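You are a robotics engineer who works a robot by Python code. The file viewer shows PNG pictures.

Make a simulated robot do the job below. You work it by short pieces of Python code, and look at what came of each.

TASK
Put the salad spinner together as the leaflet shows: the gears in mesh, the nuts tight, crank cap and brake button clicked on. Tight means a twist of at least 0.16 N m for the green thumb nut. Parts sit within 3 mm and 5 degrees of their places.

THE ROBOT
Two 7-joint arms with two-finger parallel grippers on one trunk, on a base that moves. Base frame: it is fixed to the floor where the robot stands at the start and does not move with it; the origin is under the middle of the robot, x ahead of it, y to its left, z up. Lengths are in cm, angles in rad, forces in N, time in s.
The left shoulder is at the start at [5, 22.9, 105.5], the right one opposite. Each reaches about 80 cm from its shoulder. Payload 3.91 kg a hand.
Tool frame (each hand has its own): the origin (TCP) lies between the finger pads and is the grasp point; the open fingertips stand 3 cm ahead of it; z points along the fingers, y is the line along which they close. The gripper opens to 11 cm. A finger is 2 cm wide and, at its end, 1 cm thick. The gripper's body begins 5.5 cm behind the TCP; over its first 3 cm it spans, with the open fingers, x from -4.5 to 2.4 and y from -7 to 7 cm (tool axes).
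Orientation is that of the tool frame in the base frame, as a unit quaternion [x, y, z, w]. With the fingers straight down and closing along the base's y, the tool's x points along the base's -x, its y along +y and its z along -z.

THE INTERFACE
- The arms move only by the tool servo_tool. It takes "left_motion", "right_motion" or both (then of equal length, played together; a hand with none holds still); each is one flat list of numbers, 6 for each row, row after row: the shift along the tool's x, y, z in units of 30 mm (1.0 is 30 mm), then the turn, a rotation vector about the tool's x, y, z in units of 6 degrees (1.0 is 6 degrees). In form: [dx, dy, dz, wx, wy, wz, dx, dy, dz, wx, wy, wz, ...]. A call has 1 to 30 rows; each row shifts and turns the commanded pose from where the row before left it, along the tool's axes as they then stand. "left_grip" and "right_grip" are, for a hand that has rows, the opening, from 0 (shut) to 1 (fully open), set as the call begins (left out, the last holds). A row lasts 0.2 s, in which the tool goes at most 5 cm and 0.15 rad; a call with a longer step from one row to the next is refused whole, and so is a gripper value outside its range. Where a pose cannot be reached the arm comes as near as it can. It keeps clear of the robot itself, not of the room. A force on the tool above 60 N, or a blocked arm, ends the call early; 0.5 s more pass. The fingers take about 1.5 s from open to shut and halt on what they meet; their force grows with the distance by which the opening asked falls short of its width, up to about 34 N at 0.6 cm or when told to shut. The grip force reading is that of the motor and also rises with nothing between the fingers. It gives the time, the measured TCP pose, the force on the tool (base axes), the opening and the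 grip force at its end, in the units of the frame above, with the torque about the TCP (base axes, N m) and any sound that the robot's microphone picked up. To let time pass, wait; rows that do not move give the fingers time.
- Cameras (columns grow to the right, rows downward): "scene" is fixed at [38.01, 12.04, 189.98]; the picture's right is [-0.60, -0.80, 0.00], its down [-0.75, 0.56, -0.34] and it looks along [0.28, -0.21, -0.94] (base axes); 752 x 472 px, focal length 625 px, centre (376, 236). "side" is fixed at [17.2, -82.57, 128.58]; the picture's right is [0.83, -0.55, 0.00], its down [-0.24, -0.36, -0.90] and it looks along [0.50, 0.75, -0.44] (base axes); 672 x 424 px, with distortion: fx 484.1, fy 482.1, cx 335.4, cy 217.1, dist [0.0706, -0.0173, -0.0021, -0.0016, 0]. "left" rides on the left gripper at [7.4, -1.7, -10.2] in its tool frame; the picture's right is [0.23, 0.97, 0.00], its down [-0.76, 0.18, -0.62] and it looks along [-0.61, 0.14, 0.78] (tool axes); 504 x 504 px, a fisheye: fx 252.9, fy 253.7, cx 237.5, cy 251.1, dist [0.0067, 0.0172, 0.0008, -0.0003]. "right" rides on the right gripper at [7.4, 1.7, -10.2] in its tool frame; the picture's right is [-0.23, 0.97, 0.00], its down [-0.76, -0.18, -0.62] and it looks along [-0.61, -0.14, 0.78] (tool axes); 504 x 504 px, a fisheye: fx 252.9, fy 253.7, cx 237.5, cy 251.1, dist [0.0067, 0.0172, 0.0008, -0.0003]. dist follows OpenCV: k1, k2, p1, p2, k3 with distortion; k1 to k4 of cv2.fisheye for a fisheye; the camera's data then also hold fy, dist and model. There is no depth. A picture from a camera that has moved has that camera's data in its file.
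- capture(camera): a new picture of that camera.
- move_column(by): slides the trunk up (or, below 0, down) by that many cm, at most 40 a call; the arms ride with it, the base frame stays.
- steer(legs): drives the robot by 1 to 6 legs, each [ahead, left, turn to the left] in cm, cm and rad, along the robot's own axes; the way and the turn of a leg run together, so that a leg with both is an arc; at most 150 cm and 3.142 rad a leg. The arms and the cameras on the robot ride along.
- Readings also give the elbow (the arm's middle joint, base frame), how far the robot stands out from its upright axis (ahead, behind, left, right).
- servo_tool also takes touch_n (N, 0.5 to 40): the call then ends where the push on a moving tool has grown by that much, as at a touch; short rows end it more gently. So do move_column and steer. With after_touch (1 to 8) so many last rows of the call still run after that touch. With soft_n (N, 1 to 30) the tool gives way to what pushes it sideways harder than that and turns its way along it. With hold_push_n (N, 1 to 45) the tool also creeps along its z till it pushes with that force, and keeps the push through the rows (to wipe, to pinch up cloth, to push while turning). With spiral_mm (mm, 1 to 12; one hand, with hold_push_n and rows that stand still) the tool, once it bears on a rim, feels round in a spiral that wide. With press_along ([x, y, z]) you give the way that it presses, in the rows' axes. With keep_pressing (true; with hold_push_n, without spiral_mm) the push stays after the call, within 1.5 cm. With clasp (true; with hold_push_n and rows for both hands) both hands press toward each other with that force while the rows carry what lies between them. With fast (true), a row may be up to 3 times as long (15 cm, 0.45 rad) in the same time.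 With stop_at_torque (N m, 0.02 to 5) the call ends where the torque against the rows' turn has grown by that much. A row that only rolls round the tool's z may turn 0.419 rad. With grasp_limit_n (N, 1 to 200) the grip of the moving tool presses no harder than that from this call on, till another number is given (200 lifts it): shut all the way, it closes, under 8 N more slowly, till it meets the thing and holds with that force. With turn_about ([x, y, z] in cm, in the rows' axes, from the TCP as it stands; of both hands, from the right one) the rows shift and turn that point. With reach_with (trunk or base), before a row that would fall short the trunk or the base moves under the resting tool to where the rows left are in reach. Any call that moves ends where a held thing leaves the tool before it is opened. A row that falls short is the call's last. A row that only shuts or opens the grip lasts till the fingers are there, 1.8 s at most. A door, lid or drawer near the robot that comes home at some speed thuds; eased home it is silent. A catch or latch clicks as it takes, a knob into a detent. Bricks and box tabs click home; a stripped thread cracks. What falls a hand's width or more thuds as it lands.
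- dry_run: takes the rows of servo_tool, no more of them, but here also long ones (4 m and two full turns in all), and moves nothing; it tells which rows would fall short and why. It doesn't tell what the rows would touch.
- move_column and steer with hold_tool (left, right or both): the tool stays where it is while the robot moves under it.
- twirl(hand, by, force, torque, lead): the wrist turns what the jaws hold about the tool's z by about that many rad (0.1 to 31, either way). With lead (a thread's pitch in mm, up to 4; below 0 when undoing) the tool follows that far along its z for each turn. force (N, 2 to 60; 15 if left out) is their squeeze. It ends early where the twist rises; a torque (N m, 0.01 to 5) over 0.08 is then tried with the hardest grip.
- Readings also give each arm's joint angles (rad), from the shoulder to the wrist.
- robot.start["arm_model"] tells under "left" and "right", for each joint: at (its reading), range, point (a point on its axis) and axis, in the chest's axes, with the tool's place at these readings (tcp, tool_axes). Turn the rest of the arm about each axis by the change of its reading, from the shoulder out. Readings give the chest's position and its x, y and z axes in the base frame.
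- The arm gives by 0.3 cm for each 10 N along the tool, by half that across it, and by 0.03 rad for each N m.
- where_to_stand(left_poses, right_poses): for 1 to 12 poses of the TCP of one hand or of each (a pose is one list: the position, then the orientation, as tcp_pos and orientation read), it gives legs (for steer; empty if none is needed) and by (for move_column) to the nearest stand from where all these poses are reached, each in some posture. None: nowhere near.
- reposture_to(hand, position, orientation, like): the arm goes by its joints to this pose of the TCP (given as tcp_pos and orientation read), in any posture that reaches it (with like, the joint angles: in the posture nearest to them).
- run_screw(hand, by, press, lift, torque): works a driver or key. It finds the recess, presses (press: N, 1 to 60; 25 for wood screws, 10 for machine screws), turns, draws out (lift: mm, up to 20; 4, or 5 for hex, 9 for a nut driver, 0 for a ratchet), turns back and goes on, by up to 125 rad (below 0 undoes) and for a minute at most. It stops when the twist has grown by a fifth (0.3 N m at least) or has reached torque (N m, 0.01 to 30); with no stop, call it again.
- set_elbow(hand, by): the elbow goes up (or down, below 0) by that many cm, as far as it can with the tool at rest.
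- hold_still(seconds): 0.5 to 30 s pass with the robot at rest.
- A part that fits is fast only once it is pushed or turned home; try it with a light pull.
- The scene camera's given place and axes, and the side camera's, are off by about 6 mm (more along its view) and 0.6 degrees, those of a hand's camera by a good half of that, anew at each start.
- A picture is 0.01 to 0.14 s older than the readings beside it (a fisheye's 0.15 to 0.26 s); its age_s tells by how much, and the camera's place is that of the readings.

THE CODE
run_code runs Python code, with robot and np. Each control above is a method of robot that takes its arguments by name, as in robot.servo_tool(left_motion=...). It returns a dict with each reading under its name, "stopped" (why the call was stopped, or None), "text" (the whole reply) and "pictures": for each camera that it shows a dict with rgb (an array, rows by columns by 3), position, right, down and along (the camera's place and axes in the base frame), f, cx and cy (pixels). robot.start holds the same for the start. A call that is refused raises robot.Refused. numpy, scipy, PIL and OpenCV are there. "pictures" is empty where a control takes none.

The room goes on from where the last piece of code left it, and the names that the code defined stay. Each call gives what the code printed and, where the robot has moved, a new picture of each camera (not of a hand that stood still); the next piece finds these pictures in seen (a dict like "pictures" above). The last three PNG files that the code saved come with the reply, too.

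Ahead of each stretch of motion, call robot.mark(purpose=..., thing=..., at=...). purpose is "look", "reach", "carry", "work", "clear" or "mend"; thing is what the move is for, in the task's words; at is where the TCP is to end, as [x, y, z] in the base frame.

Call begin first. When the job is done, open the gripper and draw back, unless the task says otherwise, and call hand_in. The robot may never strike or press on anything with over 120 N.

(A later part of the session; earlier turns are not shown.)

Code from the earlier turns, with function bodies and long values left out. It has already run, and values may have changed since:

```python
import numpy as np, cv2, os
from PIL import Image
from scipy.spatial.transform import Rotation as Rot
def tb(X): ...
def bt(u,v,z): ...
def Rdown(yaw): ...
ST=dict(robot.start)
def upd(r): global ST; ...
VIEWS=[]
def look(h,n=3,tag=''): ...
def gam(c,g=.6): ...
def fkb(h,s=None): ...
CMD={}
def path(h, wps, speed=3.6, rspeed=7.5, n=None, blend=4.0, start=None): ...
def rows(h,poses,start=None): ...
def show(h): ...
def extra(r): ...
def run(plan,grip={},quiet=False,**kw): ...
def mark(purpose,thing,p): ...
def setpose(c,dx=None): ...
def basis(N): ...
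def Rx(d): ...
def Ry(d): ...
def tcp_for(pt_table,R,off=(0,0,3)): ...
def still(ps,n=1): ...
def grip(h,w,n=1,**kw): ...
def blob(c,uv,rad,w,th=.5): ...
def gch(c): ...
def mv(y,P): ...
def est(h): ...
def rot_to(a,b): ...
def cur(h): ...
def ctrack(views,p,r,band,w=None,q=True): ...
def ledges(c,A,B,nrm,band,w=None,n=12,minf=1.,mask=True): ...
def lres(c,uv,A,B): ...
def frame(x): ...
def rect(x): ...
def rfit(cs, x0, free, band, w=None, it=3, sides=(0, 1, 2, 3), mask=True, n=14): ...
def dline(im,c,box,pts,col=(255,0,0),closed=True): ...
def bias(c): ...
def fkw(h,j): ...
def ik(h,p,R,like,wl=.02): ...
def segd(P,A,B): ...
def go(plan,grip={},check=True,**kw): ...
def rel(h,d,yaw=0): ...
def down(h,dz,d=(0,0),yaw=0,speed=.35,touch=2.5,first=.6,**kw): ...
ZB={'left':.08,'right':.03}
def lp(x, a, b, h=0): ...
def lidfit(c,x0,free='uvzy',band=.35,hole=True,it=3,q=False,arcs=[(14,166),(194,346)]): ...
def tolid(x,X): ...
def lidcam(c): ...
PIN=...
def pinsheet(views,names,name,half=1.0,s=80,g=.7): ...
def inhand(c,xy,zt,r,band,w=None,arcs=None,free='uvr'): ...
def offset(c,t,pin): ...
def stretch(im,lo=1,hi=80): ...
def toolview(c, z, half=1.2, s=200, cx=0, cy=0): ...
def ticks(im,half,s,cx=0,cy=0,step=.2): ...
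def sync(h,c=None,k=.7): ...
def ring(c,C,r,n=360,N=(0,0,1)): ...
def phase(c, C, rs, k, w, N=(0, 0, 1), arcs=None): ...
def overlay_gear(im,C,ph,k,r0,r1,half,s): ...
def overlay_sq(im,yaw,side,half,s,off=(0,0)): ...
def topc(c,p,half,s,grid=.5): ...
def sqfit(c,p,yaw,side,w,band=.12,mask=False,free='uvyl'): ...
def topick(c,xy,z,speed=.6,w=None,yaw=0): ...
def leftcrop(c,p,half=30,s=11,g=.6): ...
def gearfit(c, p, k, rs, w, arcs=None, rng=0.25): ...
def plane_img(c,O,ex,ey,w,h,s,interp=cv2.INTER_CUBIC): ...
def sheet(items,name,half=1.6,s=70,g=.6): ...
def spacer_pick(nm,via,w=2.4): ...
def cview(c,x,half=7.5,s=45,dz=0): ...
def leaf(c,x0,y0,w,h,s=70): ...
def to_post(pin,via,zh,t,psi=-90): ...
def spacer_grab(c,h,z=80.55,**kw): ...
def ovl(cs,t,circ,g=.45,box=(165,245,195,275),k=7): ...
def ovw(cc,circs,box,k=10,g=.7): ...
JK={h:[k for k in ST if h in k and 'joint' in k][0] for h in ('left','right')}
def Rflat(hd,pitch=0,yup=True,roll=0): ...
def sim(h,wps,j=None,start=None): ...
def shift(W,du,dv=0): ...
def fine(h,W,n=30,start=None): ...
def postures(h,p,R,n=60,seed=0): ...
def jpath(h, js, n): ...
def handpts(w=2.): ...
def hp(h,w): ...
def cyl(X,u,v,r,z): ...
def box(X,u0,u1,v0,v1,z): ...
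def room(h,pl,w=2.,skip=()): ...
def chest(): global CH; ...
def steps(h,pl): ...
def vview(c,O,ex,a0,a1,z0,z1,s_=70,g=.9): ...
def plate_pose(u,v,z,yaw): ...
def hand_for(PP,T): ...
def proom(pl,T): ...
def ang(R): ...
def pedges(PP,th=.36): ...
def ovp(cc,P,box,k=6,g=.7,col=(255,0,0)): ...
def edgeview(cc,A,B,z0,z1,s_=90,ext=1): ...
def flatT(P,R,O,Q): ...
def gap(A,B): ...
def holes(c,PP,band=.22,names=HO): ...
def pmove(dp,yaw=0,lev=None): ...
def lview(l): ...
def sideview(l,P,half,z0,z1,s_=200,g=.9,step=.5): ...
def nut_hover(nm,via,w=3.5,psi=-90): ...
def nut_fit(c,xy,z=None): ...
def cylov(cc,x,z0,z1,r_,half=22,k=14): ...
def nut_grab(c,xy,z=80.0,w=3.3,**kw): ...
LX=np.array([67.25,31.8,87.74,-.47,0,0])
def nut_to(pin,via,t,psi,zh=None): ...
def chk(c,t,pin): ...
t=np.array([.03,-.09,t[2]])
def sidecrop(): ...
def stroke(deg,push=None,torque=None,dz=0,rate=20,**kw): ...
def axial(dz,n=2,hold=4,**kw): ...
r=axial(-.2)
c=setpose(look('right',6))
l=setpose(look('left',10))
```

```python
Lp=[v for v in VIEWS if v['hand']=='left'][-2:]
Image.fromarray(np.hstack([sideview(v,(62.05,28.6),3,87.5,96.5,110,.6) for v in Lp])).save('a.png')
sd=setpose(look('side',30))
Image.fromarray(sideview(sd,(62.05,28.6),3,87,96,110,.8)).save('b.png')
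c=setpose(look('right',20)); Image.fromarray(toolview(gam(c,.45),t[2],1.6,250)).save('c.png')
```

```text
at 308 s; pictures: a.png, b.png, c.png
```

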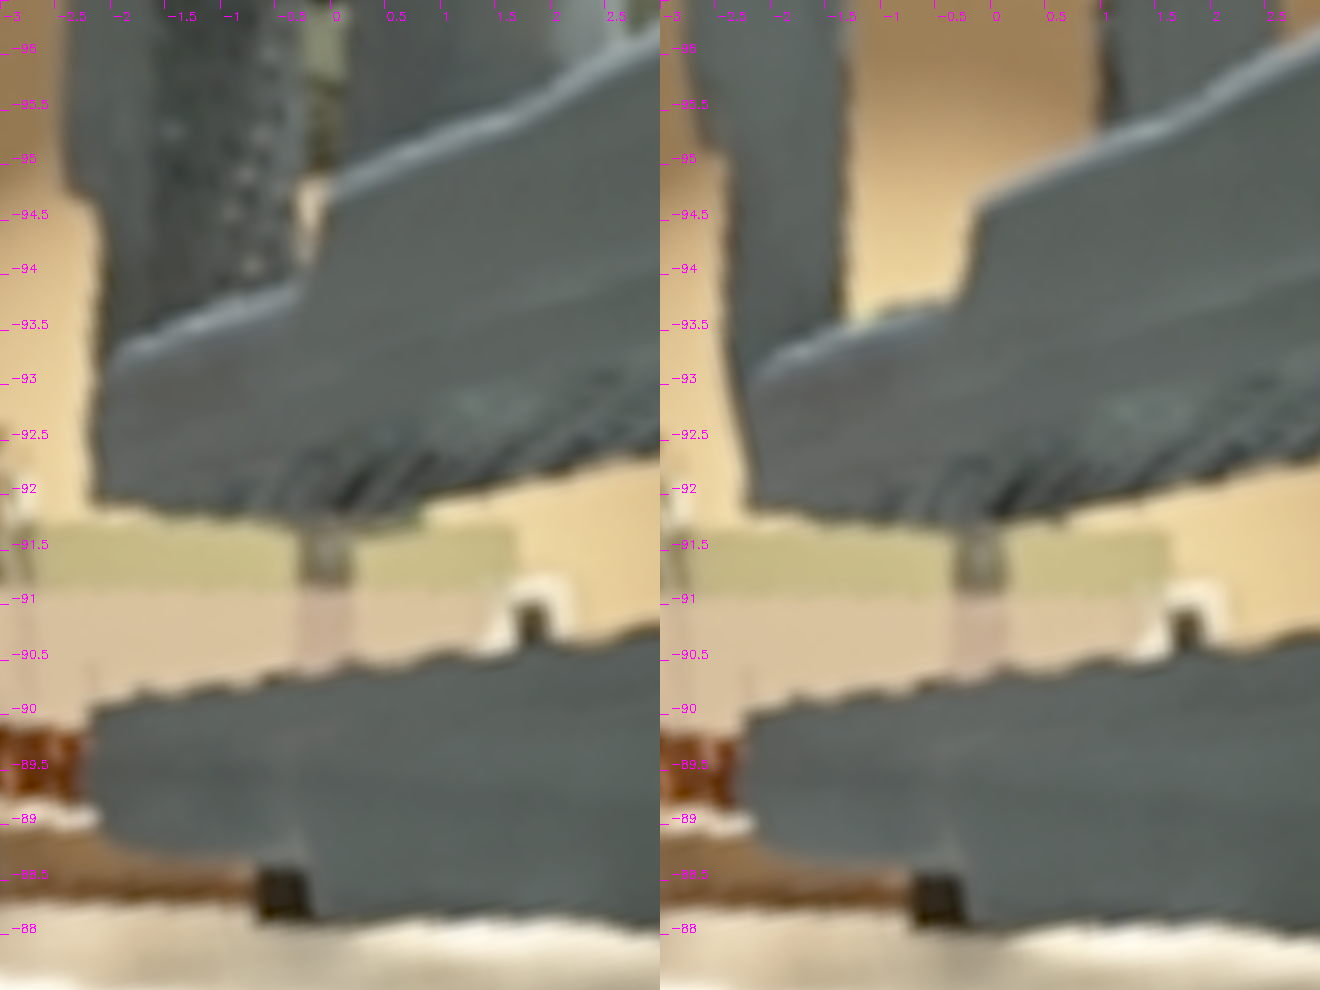

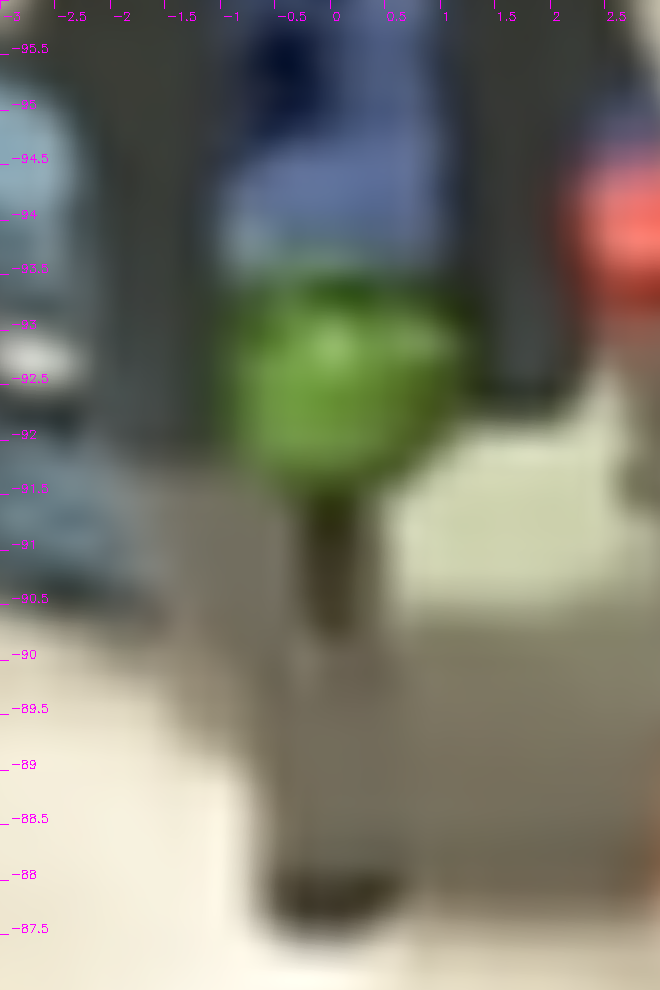

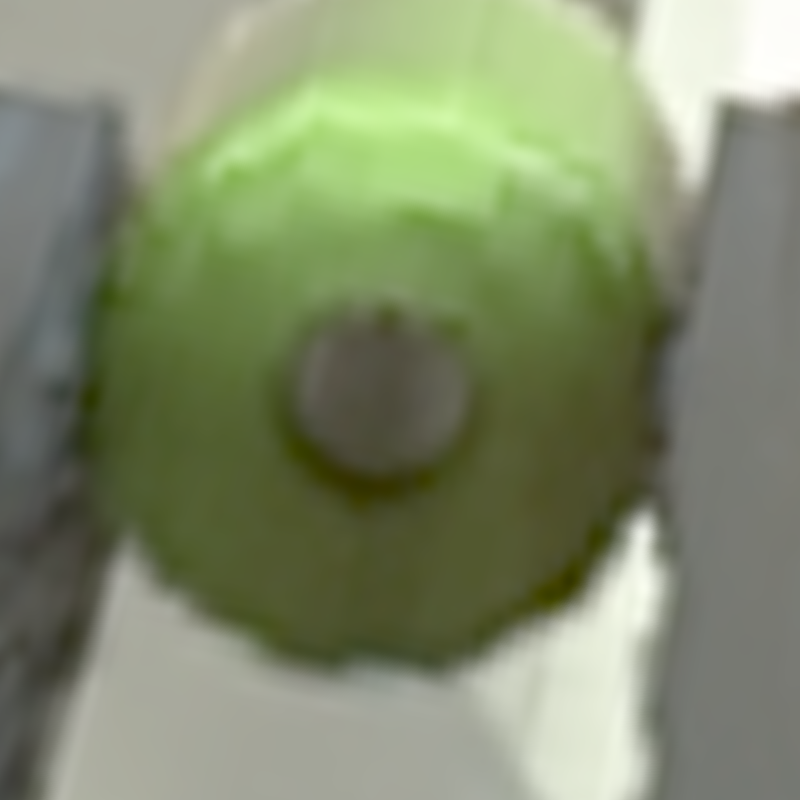

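```python
sync('right',c,1.); p0=cur('right'); T_=tb(lp(LX,-3,0)); A=np.array([T_[0],T_[1]+.09,95.6])
mark('mend','green thumb nut',tuple(A))
pl=path('right',[(p0+[.8,.9,.9],Rdown(-225)),(p0*.5+A*.5+[0,0,1.1],Rdown(-130)),(A+[-.8,-.9,.9],Rdown(-40)),(A,Rdown(0))],speed=1.5,rspeed=18,blend=1); steps('right',pl); room('right',pl,2.4)
r=upd(robot.servo_tool(right_motion=rows('right',still(pl,3)),fast=True)); CMD['right']=pl[-1]; show('right'); extra(r); print(r['stopped'])
c=setpose(look('right',8)); lidfit(c,LX,hole=False); d=offset(c,t,'postL'); chk(c,t,'postL')
l=setpose(look('left',12)); Image.fromarray(sideview(l,(67.3,34.8),2,90,94.5,220,.7)).save('b.png')
```

```text
right 20 max step 0.57 0.308
right room {'bowl': (np.float64(4.6), 19), 'tabs': (np.float64(3.8), 19), 'shaft': (np.float64(3.2), 0), 'ogear': (np.float64(3.0), 0), 'pL': (np.float64(1.1), 19), 'pN': (np.float64(1.1), 0), 'stem': (np.float64(1.4), 18)}
right cmd [67.27 34.89 95.6 ] -0.0 [0. 0.] | meas [67.34 34.98 95.49] 0.0 [-0.11 -0.02] | fk [67.37 34.84 95.49] 0.07 [-0.13 -0.09] | F [ 0.1  0.8 -0.1] T [-0.04  0.01  0.  ] w 2.32 gf 16.7 j [1.737, -0.112, -1.497, 1.229, -1.431, 1.679, -1.696]
   > left_mean force: [-0.34, -0.26, -0.01]
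   > right_mean force: [-0.11, 0.23, 0.02]
   > right joints allow a turn about the tool's z of: [5.061, -1.222]
None
lid right [67.397 31.786 87.745] yaw -0.31 tilt [0. 0.] med 0.13 112 0 [8, 0, 8, 0]
offset [ 0.141 -0.1   -5.328]
at 313 s; pictures: scene, right, side, a.png, b.png
```

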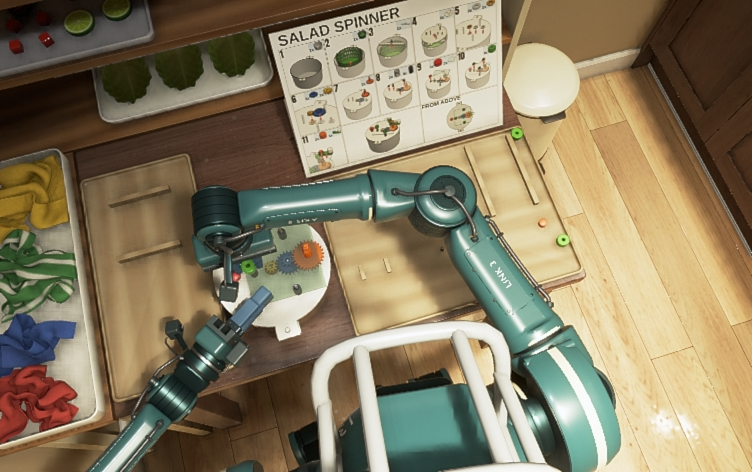

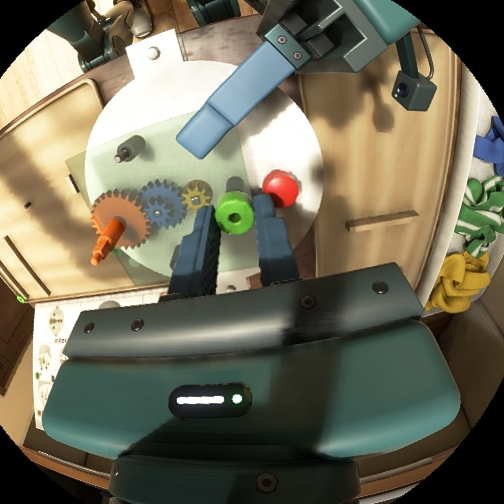

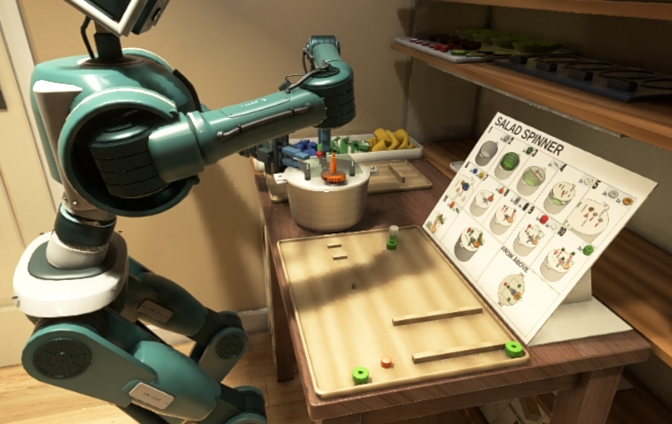

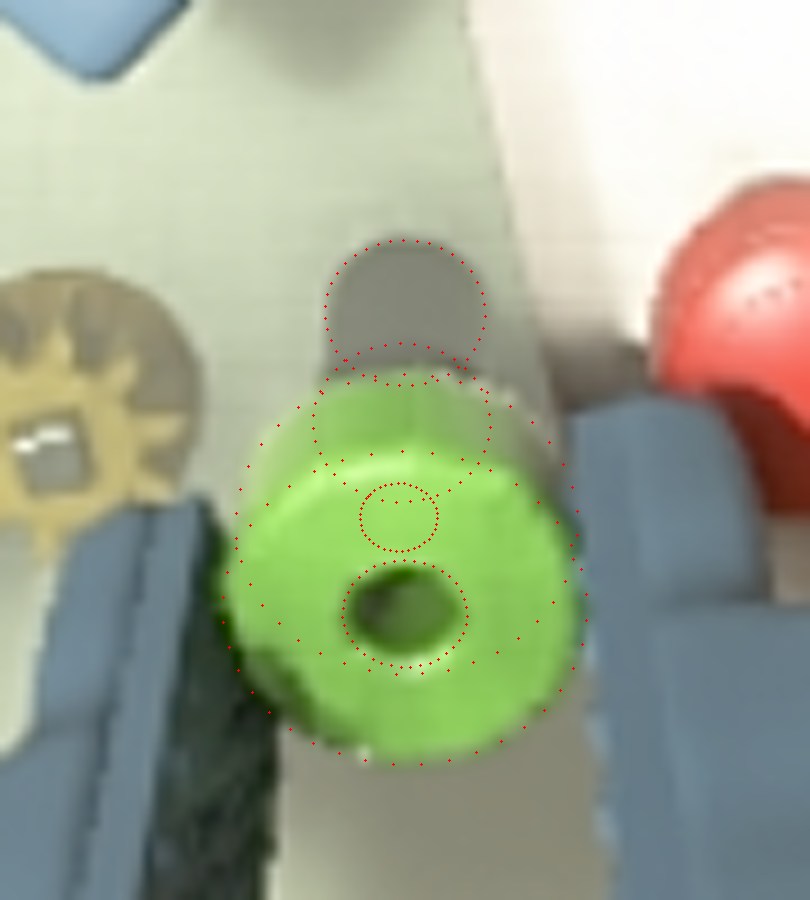

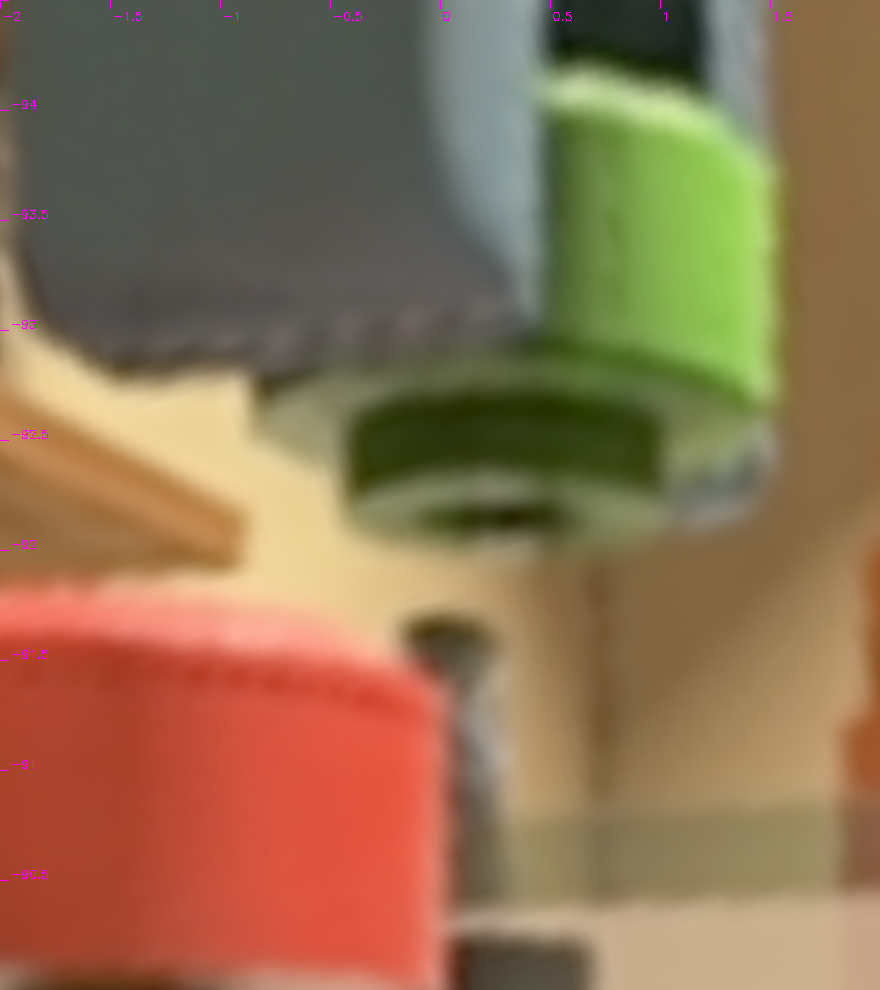

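```python
ZN=77.95; HN=1.57
t,x=inhand(c,(.22,-.04),2.03,.36,.18,(1,1,1)); d=offset(c,t,'postL'); print('along the left view',-(d[:2]@[-.93,-.37]))
mark('carry','green thumb nut',tuple(A-[0,0,.7]))
r=down('right',1.3,d[:2],speed=.2,touch=2.5,first=.1)
def chk(c,t,pin):
    return ovw(c,[(lp(c['lid'],*PIN[pin][:2],h_),r_) for h_,r_ in ((0,.69),(2.17,.69),(3.7,.25))]+[(c['P']+c['R'].apply(t+[0,0,dz]),r_) for dz,r_ in ((0,1.17),(0,.36),(1.15,1.17))],(150,250,190,280),9)
c=setpose(look('right',8)); lidfit(c,LX,hole=False); d=offset(c,t,'postL'); Image.fromarray(chk(c,t,'postL')).save('a.png')
l=setpose(look('left',12)); lN0=l; Image.fromarray(sideview(l,(67.3,34.8),2,90,94.5,220,.7)).save('b.png')
```

```text
in hand [ 0.284 -0.041  2.03 ] r 0.346
offset [ 0.395 -0.149 -5.722]
along the left view 0.3116718161356943
right cmd [67.67 34.74 94.43] -0.0 [0. 0.] | meas [67.69 34.85 94.46] 0.0 [-0.09 -0.13] | fk [67.77 34.73 94.33] 0.04 [-0.21 -0.05] | F [-0.4 -0.  -0.1] T [-0.02 -0.02  0.01] w 2.32 gf 15.8 j [1.717, -0.108, -1.511, 1.227, -1.445, 1.662, -1.705]
t 315.4
   > right joints allow a turn about the tool's z of: [4.712, -1.222]
   > stopped in row 11 (right hand): the force on the tool changed by as much as was asked; the commanded pose now lies on the row's line, as far along as the tool got
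lid right [67.456 31.813 87.716] yaw -0.38 tilt [0. 0.] med 0.14 113 0 [8, 0, 8, 0]
offset [ 4.600e-02 -2.000e-03 -4.611e+00]
at 315 s; pictures: scene, right, side, a.png, b.png
```

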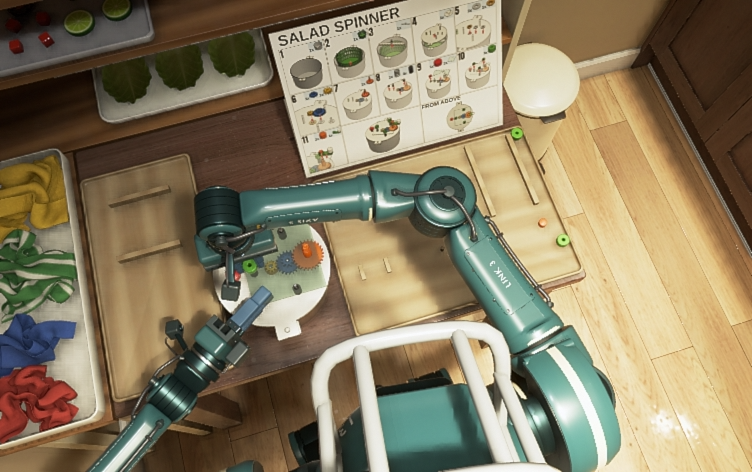

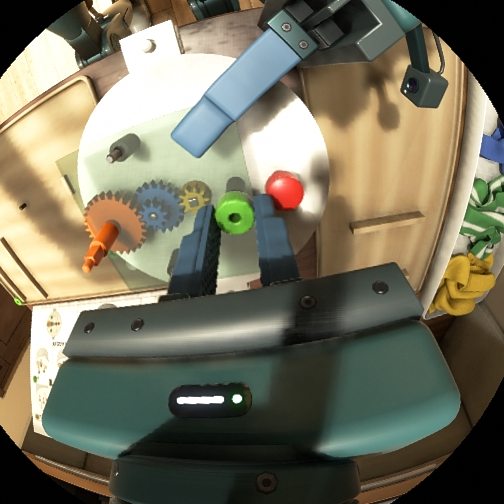

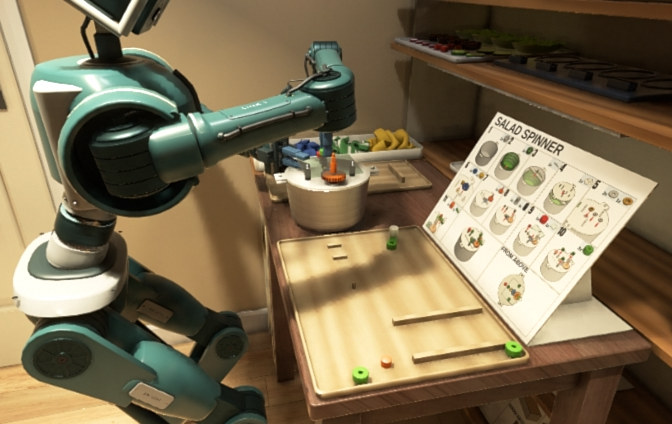

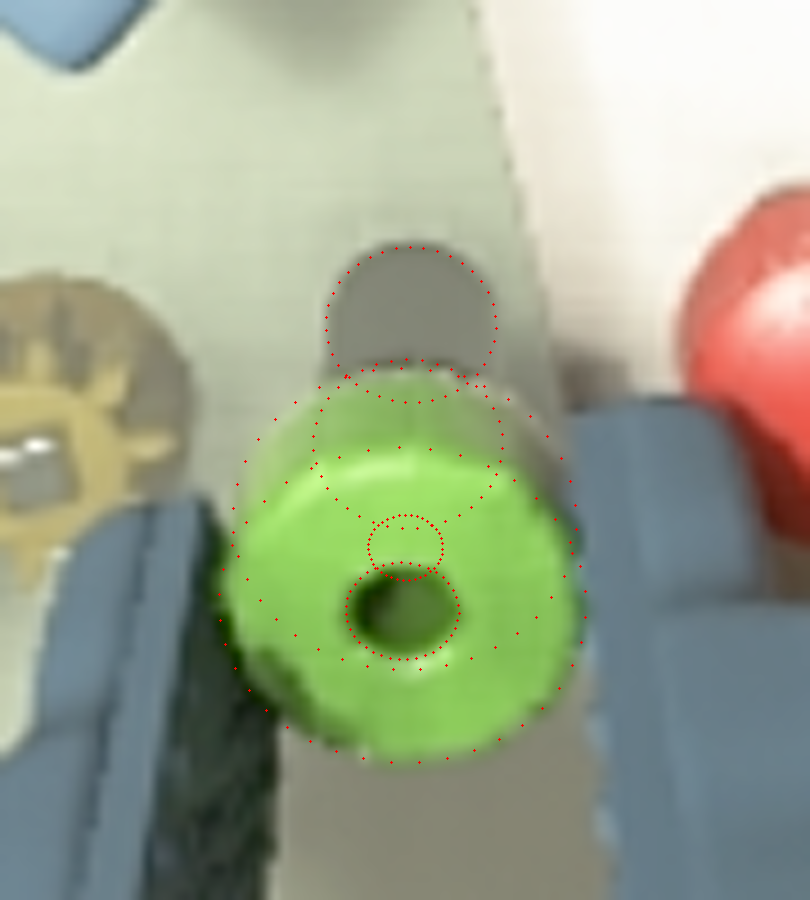

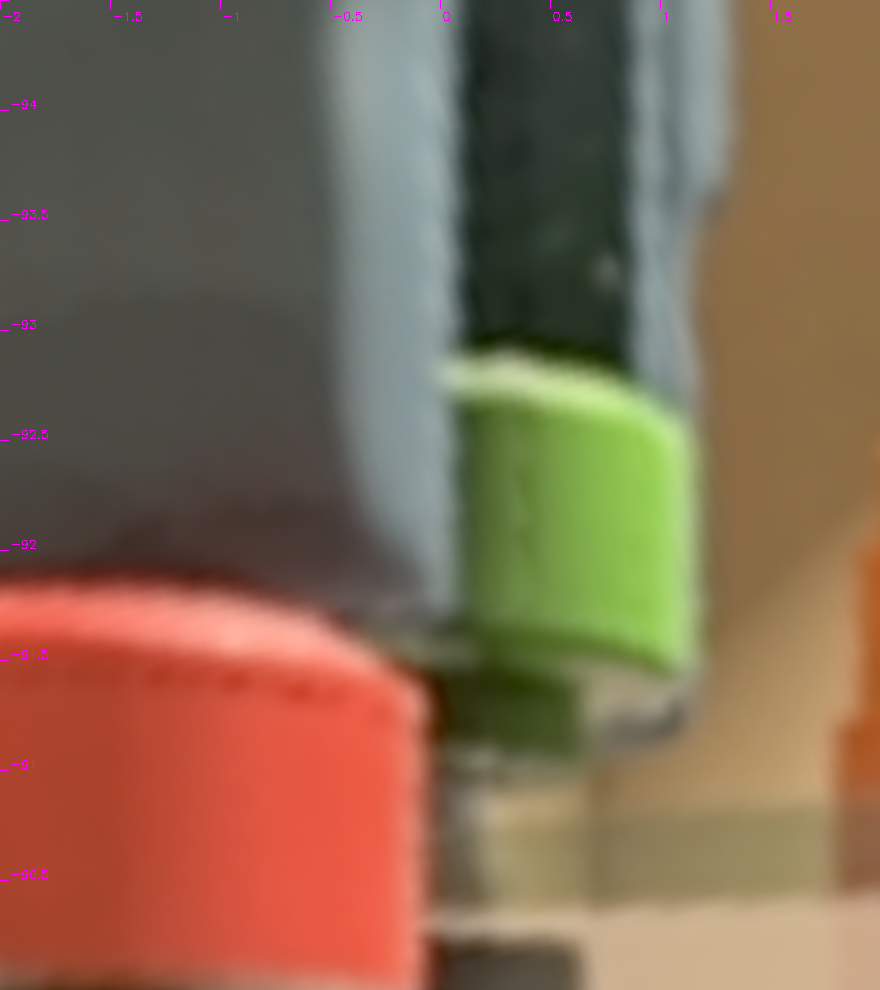

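```python
mark('work','green thumb nut',tuple(cur('right')-[0,0,.3]))
try: r=stroke(250,push=2.5,torque=.1,turn_about=[.26,-.04,0])
except robot.Refused as e:
    print(e); r=stroke(235,push=2.5,torque=.1,rate=8.4,turn_about=[.26,-.04,0])
c=setpose(look('right',8)); sync('right',c,1.); lidfit(c,LX,hole=False); d=offset(c,t,'postL'); Image.fromarray(chk(c,t,'postL')).save('a.png')
l=setpose(look('left',12)); lN1=l; Image.fromarray(sideview(l,(67.3,34.8),2,89.5,93.5,220,.7)).save('b.png')
```

```text
right cmd [67.67 34.74 94.34] 110.0 [0. 0.] | meas [67.25 35.01 94.33] 110.02 [-0.01  0.26] | fk [67.41 34.91 94.3 ] 109.85 [0.03 0.23] | F [-1.3  1.5  3.2] T [-0.03  0.02  0.03] w 2.32 gf 16.2 j [1.876, -0.115, -1.721, 1.241, -1.223, 1.496, 2.637]
fk moved [-0.36   0.185 -0.038] j7 by 248.8 t 318.8
   > right joints allow a turn about the tool's z of: [0.349, -5.585]
lid right [67.184 31.799 87.725] yaw -1.33 tilt [0. 0.] med 0.15 102 0 [8, 0, 8, 1]
offset [-0.148  0.042 -4.525]
at 319 s; pictures: scene, right, side, a.png, b.png
```

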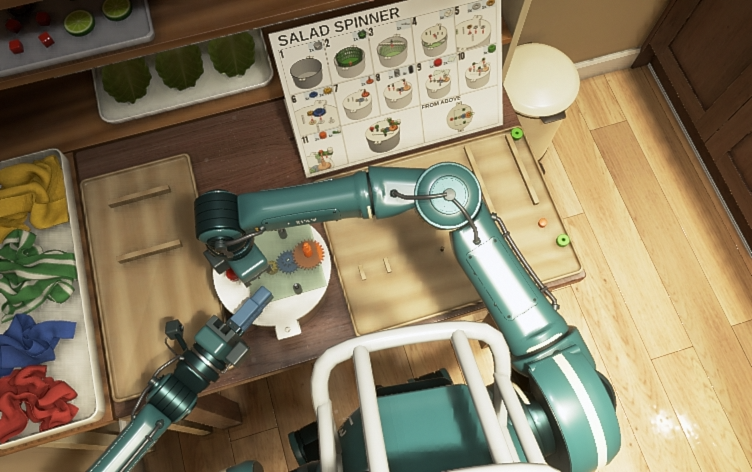

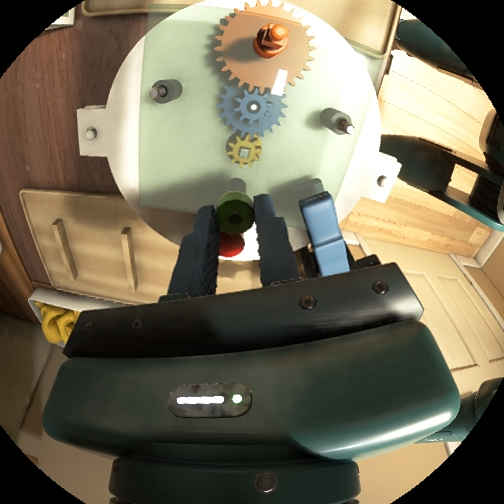

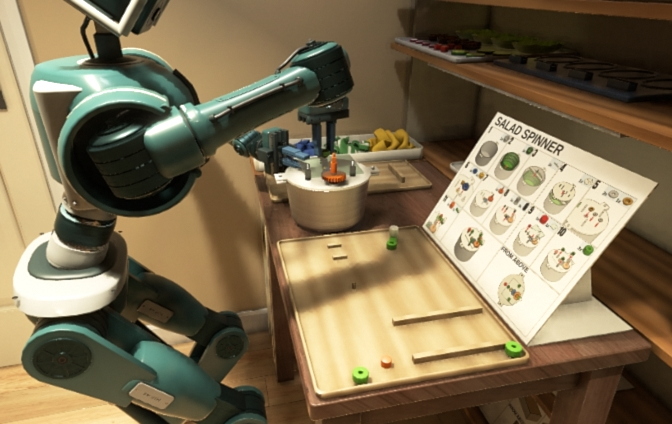

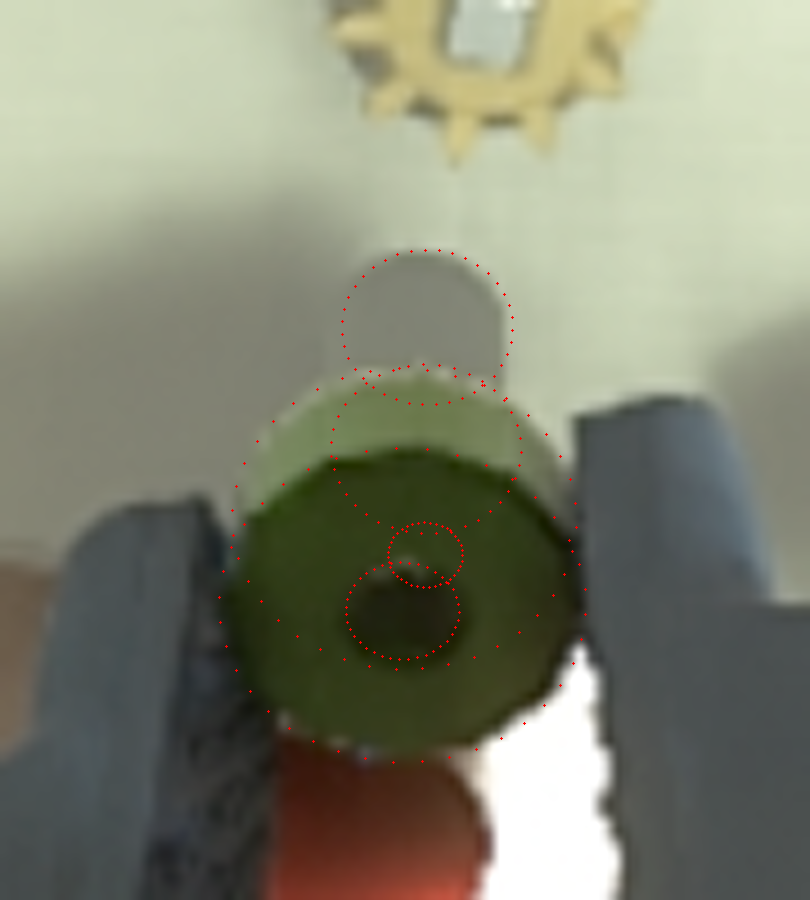

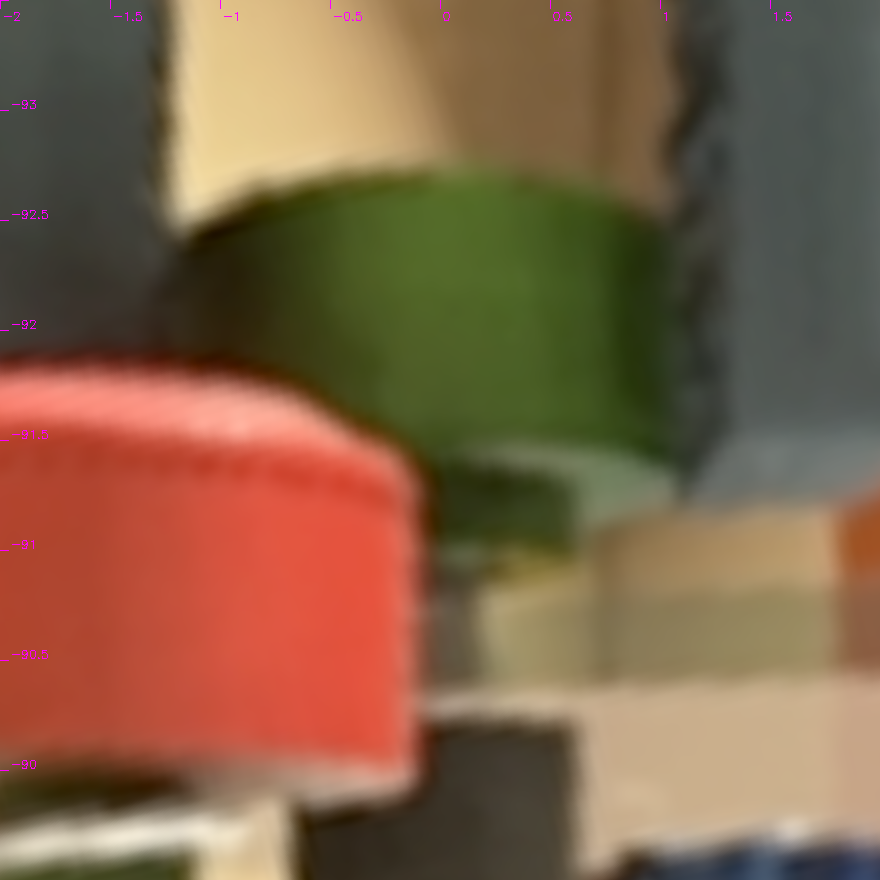

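```python
r=grip('right',3.2,quiet=True)
p0=cur('right'); A=p0+tb(CMD['right'][1].apply([.26,0,0]))+[-.05,.06,.3]
pl=path('right',[(p0*.3+A*.7+[0,0,.09],Rdown(-200)),(A,Rdown(-120))],speed=1,rspeed=18,blend=.05,n=7)
pl=[(bt(*(p0+(A-p0)*min(1,(i+1)/4))),Rdown(-250+205*f)) for i,f in enumerate(np.cumsum([.4,.8]+[1]*8+[.8,.4])/10.4)]
r=upd(robot.servo_tool(right_motion=rows('right',still(pl,3)),fast=True,left_motion=[0.]*6*(len(pl)+3),left_grip=0.)); CMD['right']=pl[-1]; show('right'); show('left'); extra(r); print(r['stopped'])
c=setpose(look('right',8)); lidfit(c,LX,hole=False)
zt=tb(c['P'])[2]-(c['lid'][2]+4.52); tt,x=inhand(c,(0,0),zt,.36,.2,(1,1,1)); offset(c,np.array([0,-.035,0]),'postL'); Image.fromarray(chk(c,tt,'postL')).save('a.png')
l=setpose(look('left',12)); lN2=l; Image.fromarray(sideview(l,(67.3,34.8),2,89.5,93.5,220,.7)).save('b.png')
```

```text
right cmd [67.3  34.82 94.58] -45.0 [0. 0.] | meas [67.29 34.83 94.65] -44.88 [ 0.09 -0.14] | fk [67.43 34.73 94.57] -44.89 [-0.   -0.13] | F [ 1.2 -0.9  0.6] T [0.02 0.01 0.04] w 3.19 gf 0.1 j [1.731, -0.106, -1.52, 1.241, -1.431, 1.656, -0.909]
left cmd [61.2  35.61 90.34] -56.44 [-0.01  0.  ] | meas [61.2  35.61 90.3 ] -56.4 [-0.09  0.07] | fk [61.29 35.5  90.4 ] -56.46 [-0.01  0.08] | F [ 0.1 -0.1  0. ] T [-0.01  0.03 -0.01] w 0.37 gf 33.9 j [0.55, 1.307, -1.091, 2.293, 0.637, 0.241, -1.175]
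   > left_mean force: [-0.09, -0.04, 0.59]
   > right_mean force: [-0.21, 0.15, 0.4]
   > left joints allow a turn about the tool's z of: [3.491, -4.538]
   > right joints allow a turn about the tool's z of: [4.014, -2.094]
None
lid right [67.475 31.613 87.781] yaw -0.86 tilt [0. 0.] med 0.11 101 0 [8, 4, 8, 0]
in hand [-0.288 -0.021  2.31 ] r 0.369
offset [ 0.176 -0.211 -6.83 ]
at 322 s; pictures: scene, right, left, side, a.png, b.png
```

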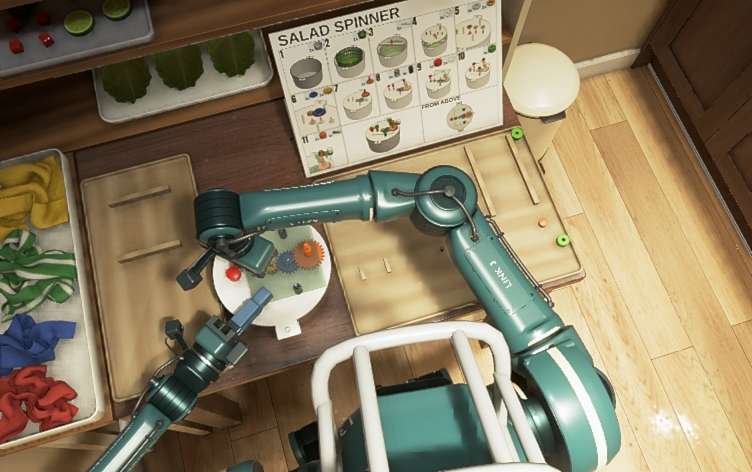

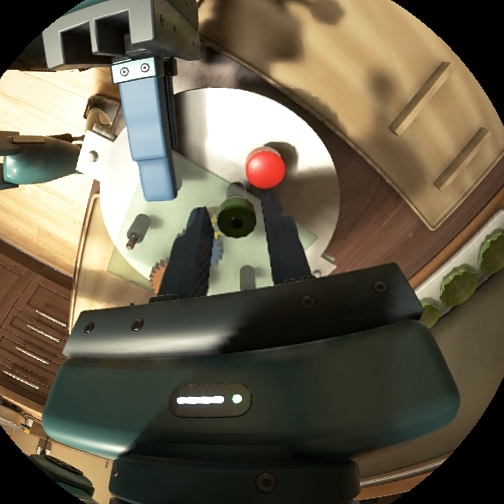

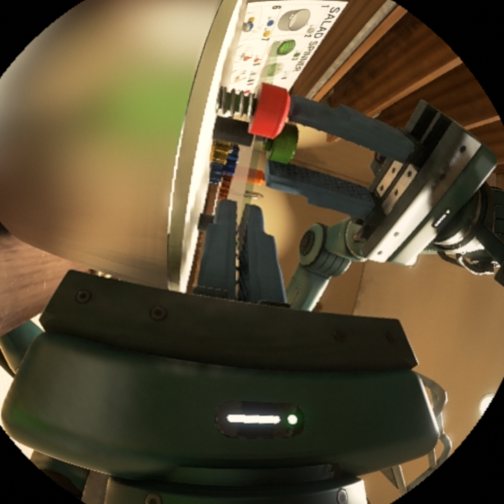

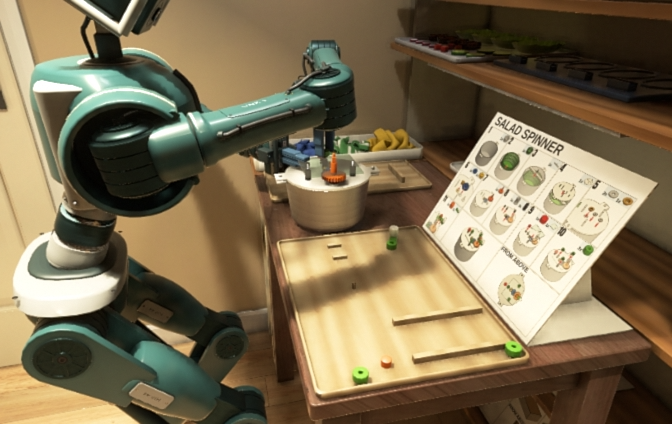

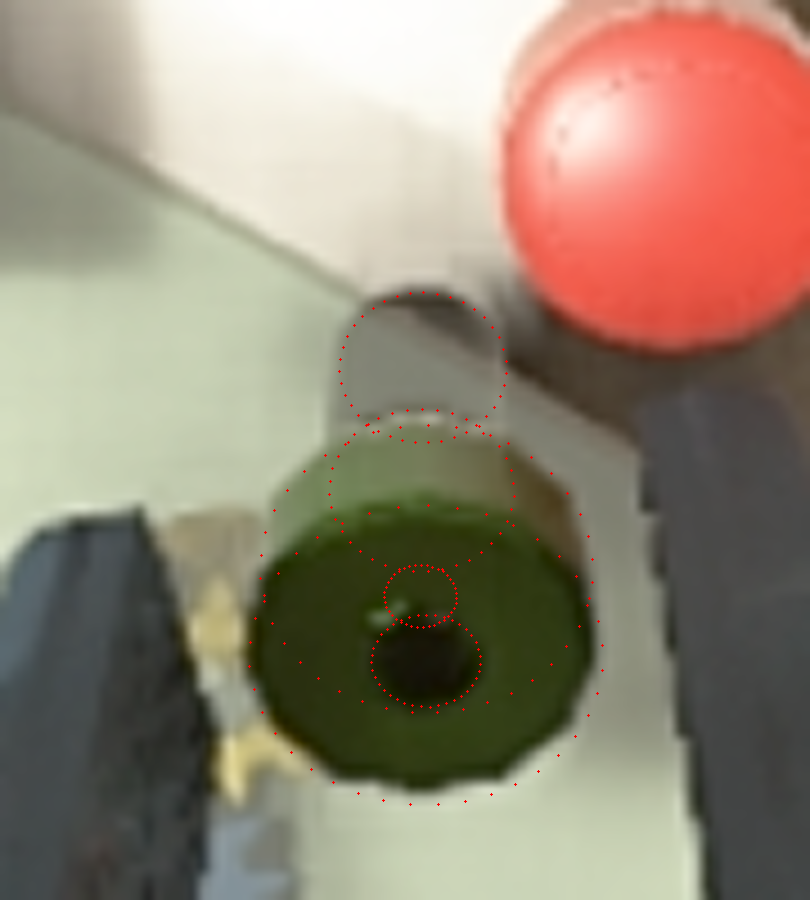

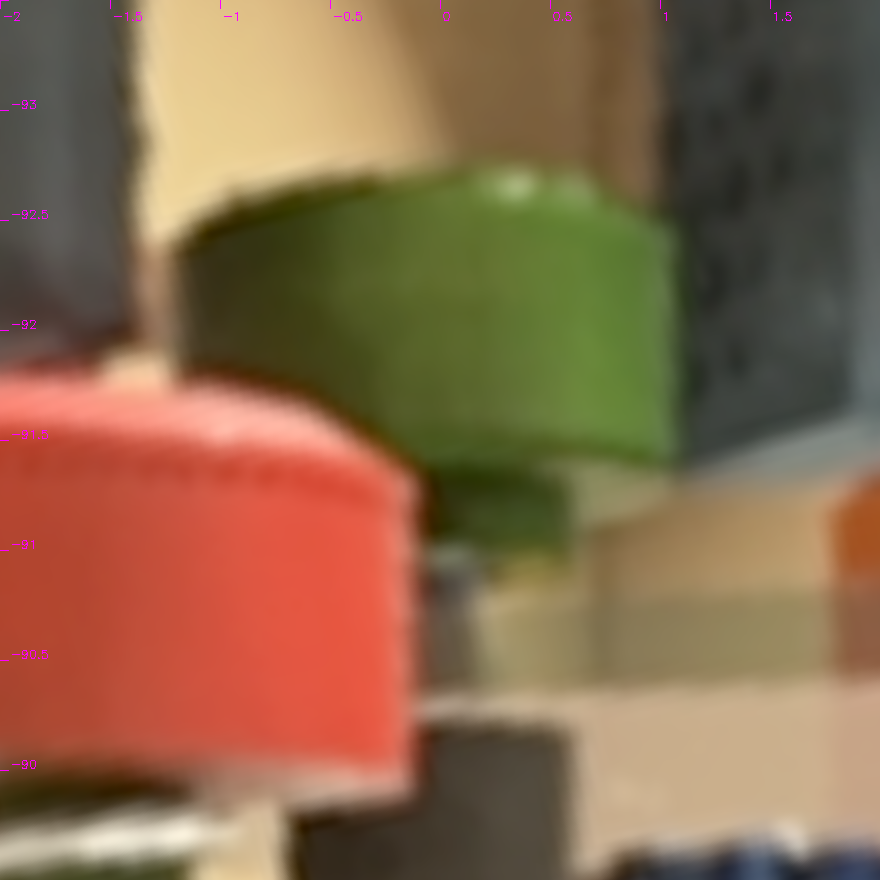

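```python
p,R=rel('right',tb(CMD['right'][1].apply([-.18,.01,0]))); run({'right':[(bt(*p),R)]},quiet=True)
def twirl(by,lead,torque=.22,force=15):
    z0=tb(fkb('right')[0]); t0=ST['time']
    r=upd(robot.twirl(hand='right',by=by,force=force,torque=torque,lead=lead))
    e=est('right'); CMD['right']=(e[0]+[0,0,ZB['right']],Rdown(ang(e[1])[0])); show('right'); show('left'); print('fk moved',(tb(fkb('right')[0])-z0).round(3),'took',round(r['time']-t0,1)); extra(r); print(r['stopped']); return r
r=twirl(12.5,1.2)
c=setpose(look('right',8)); lidfit(c,LX,hole=False); offset(c,np.array([-.11,-.05,0]),'postL')
l=setpose(look('left',12)); lN3=l; Image.fromarray(sideview(l,(67.3,34.8),2,89.5,93.5,220,.7)).save('b.png')
```

```text
right cmd [67.47 34.7  94.51] 138.49 [0. 0.] | meas [67.44 34.71 94.49] 138.52 [ 0.18 -0.27] | fk [67.5  34.68 94.46] 138.46 [ 0.23 -0.16] | F [-0.5  0.5  0. ] T [0.05 0.02 0.01] w 3.6 gf 0.1 j [1.817, -0.105, -1.637, 1.244, -1.314, 1.566, 2.157]
left cmd [61.2  35.61 90.34] -56.44 [-0.01  0.  ] | meas [61.2 35.6 90.3] -56.4 [-0.09  0.07] | fk [61.29 35.5  90.4 ] -56.47 [-0.01  0.08] | F [0.6 0.1 0.4] T [-0.02  0.    0.02] w 0.37 gf 34.0 j [0.55, 1.307, -1.091, 2.293, 0.637, 0.241, -1.175]
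fk moved [-0.125  0.124 -0.136] took 37.3
   > left_mean force: [0.09, 0.16, 0.0]
   > right_mean force: [0.17, -0.1, -0.09]
   > fingers rolled: 12.497
   > strokes: 5
None
lid right [67.318 31.798 87.72 ] yaw -0.51 tilt [0. 0.] med 0.12 121 0 [8, 8, 7, 8]
offset [-0.044 -0.036 -6.723]
at 360 s; pictures: scene, right, side, b.png
```

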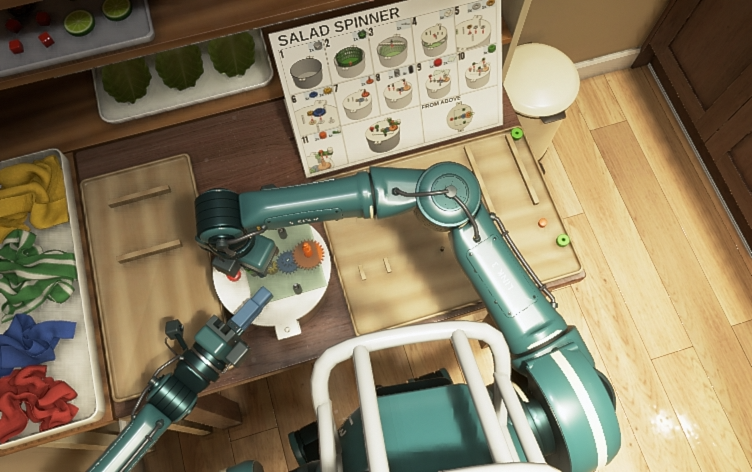

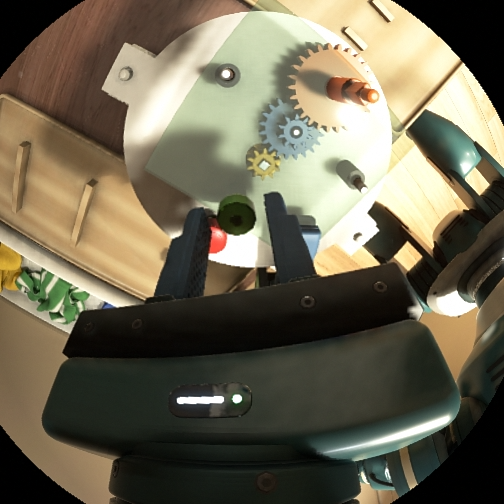

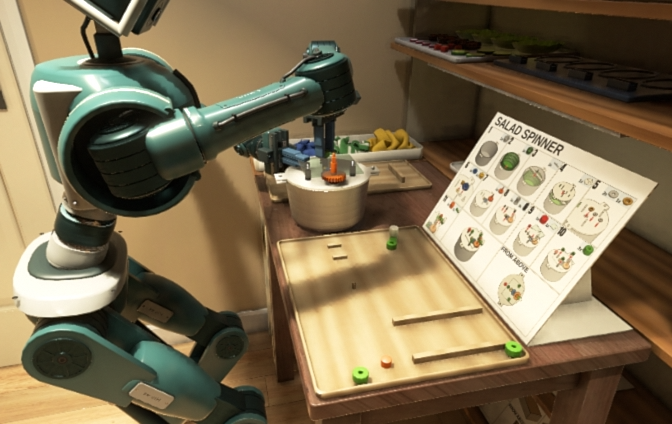

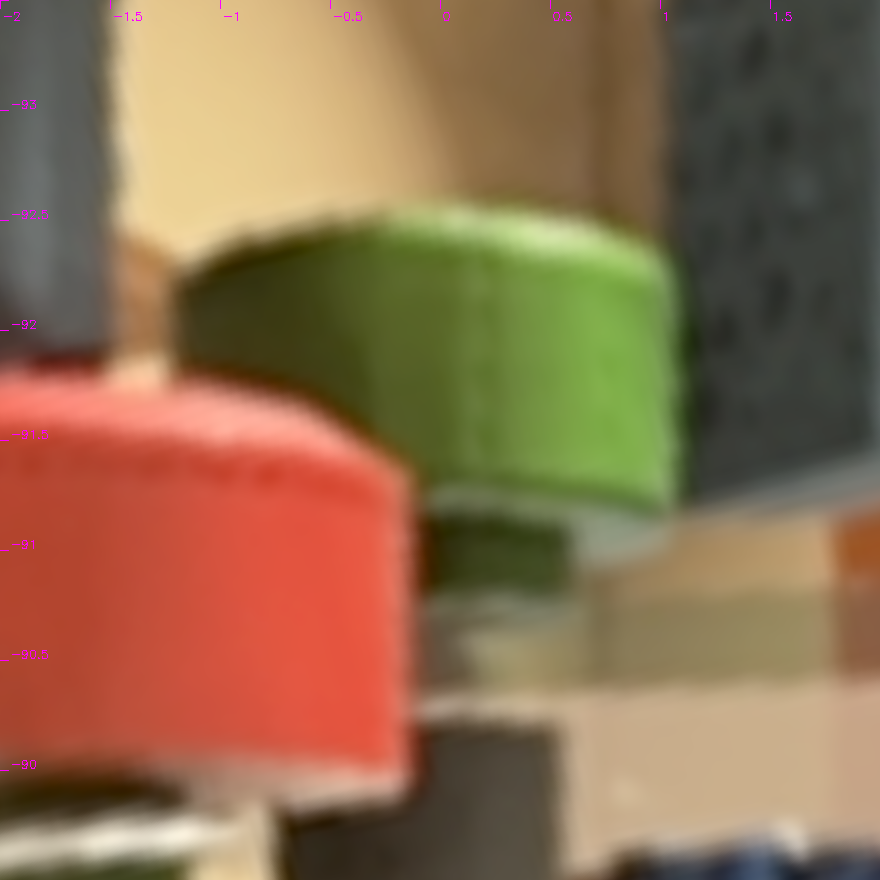

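```python
r=twirl(20,.95)
print(r['text'][-500:])
c=setpose(look('right',8)); lidfit(c,LX,hole=False); offset(c,np.array([-.11,-.05,0]),'postL')
l=setpose(look('left',12)); lN4=l; Image.fromarray(sideview(l,(67.3,34.8),2,89.5,93.5,220,.7)).save('b.png')
```

```text
right cmd [67.52 34.67 94.39] 148.55 [0. 0.] | meas [67.5  34.67 94.37] 148.62 [ 0.64 -0.53] | fk [67.55 34.66 94.35] 148.47 [ 0.69 -0.49] | F [0.1 0.3 1.1] T [ 0.01 -0.02  0.01] w 3.61 gf 0.0 j [1.799, -0.106, -1.616, 1.246, -1.347, 1.585, 1.99]
left cmd [61.2  35.61 90.34] -56.44 [-0.01  0.  ] | meas [61.21 35.62 90.28] -56.49 [-0.16 -0.02] | fk [61.26 35.48 90.4 ] -56.51 [-0.18 -0.12] | F [-0.6  0.6  0.7] T [-0.14 -0.04  0.01] w 0.38 gf 33.6 j [0.546, 1.306, -1.089, 2.293, 0.639, 0.244, -1.176]
fk moved [ 0.051 -0.019 -0.108] took 67.0
   > left_mean force: [-0.32, -0.04, 0.16]
   > right_mean force: [0.01, 0.06, -0.27]
   > fingers rolled: 11.886
   > strokes: 9
the twist at the wrist rose to the torque asked for
.01]
right_grip_width: 3.61
right_gripper_force: 0.0
right_joint angles: [1.799, -0.106, -1.616, 1.246, -1.347, 1.585, 1.99]
right_elbow: [59.64, -15.81, 112.84]
trunk travel left (down, up): [-27.9, 22.4]
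robot x, y, heading: [30.04, 10.25, -0.25]
stands out: [50.7, 29.5, 59.0, 29.5]
chest position: [30.32, 10.06, 105.84]
chest axes: [[0.9685, -0.2489, 0.0], [0.2489, 0.9685, -0.0001], [0.0, 0.0, 1.0]]
fingers rolled: 11.886
strokes: 9
stopped: the twist at the wrist rose to the torque asked for
lid right [67.286 31.804 87.772] yaw -0.7 tilt [0. 0.] med 0.14 122 0 [0, 8, 8, 8]
offset [-8.000e-02 -3.000e-03 -6.597e+00]
at 427 s; pictures: scene, right, side, b.png
```

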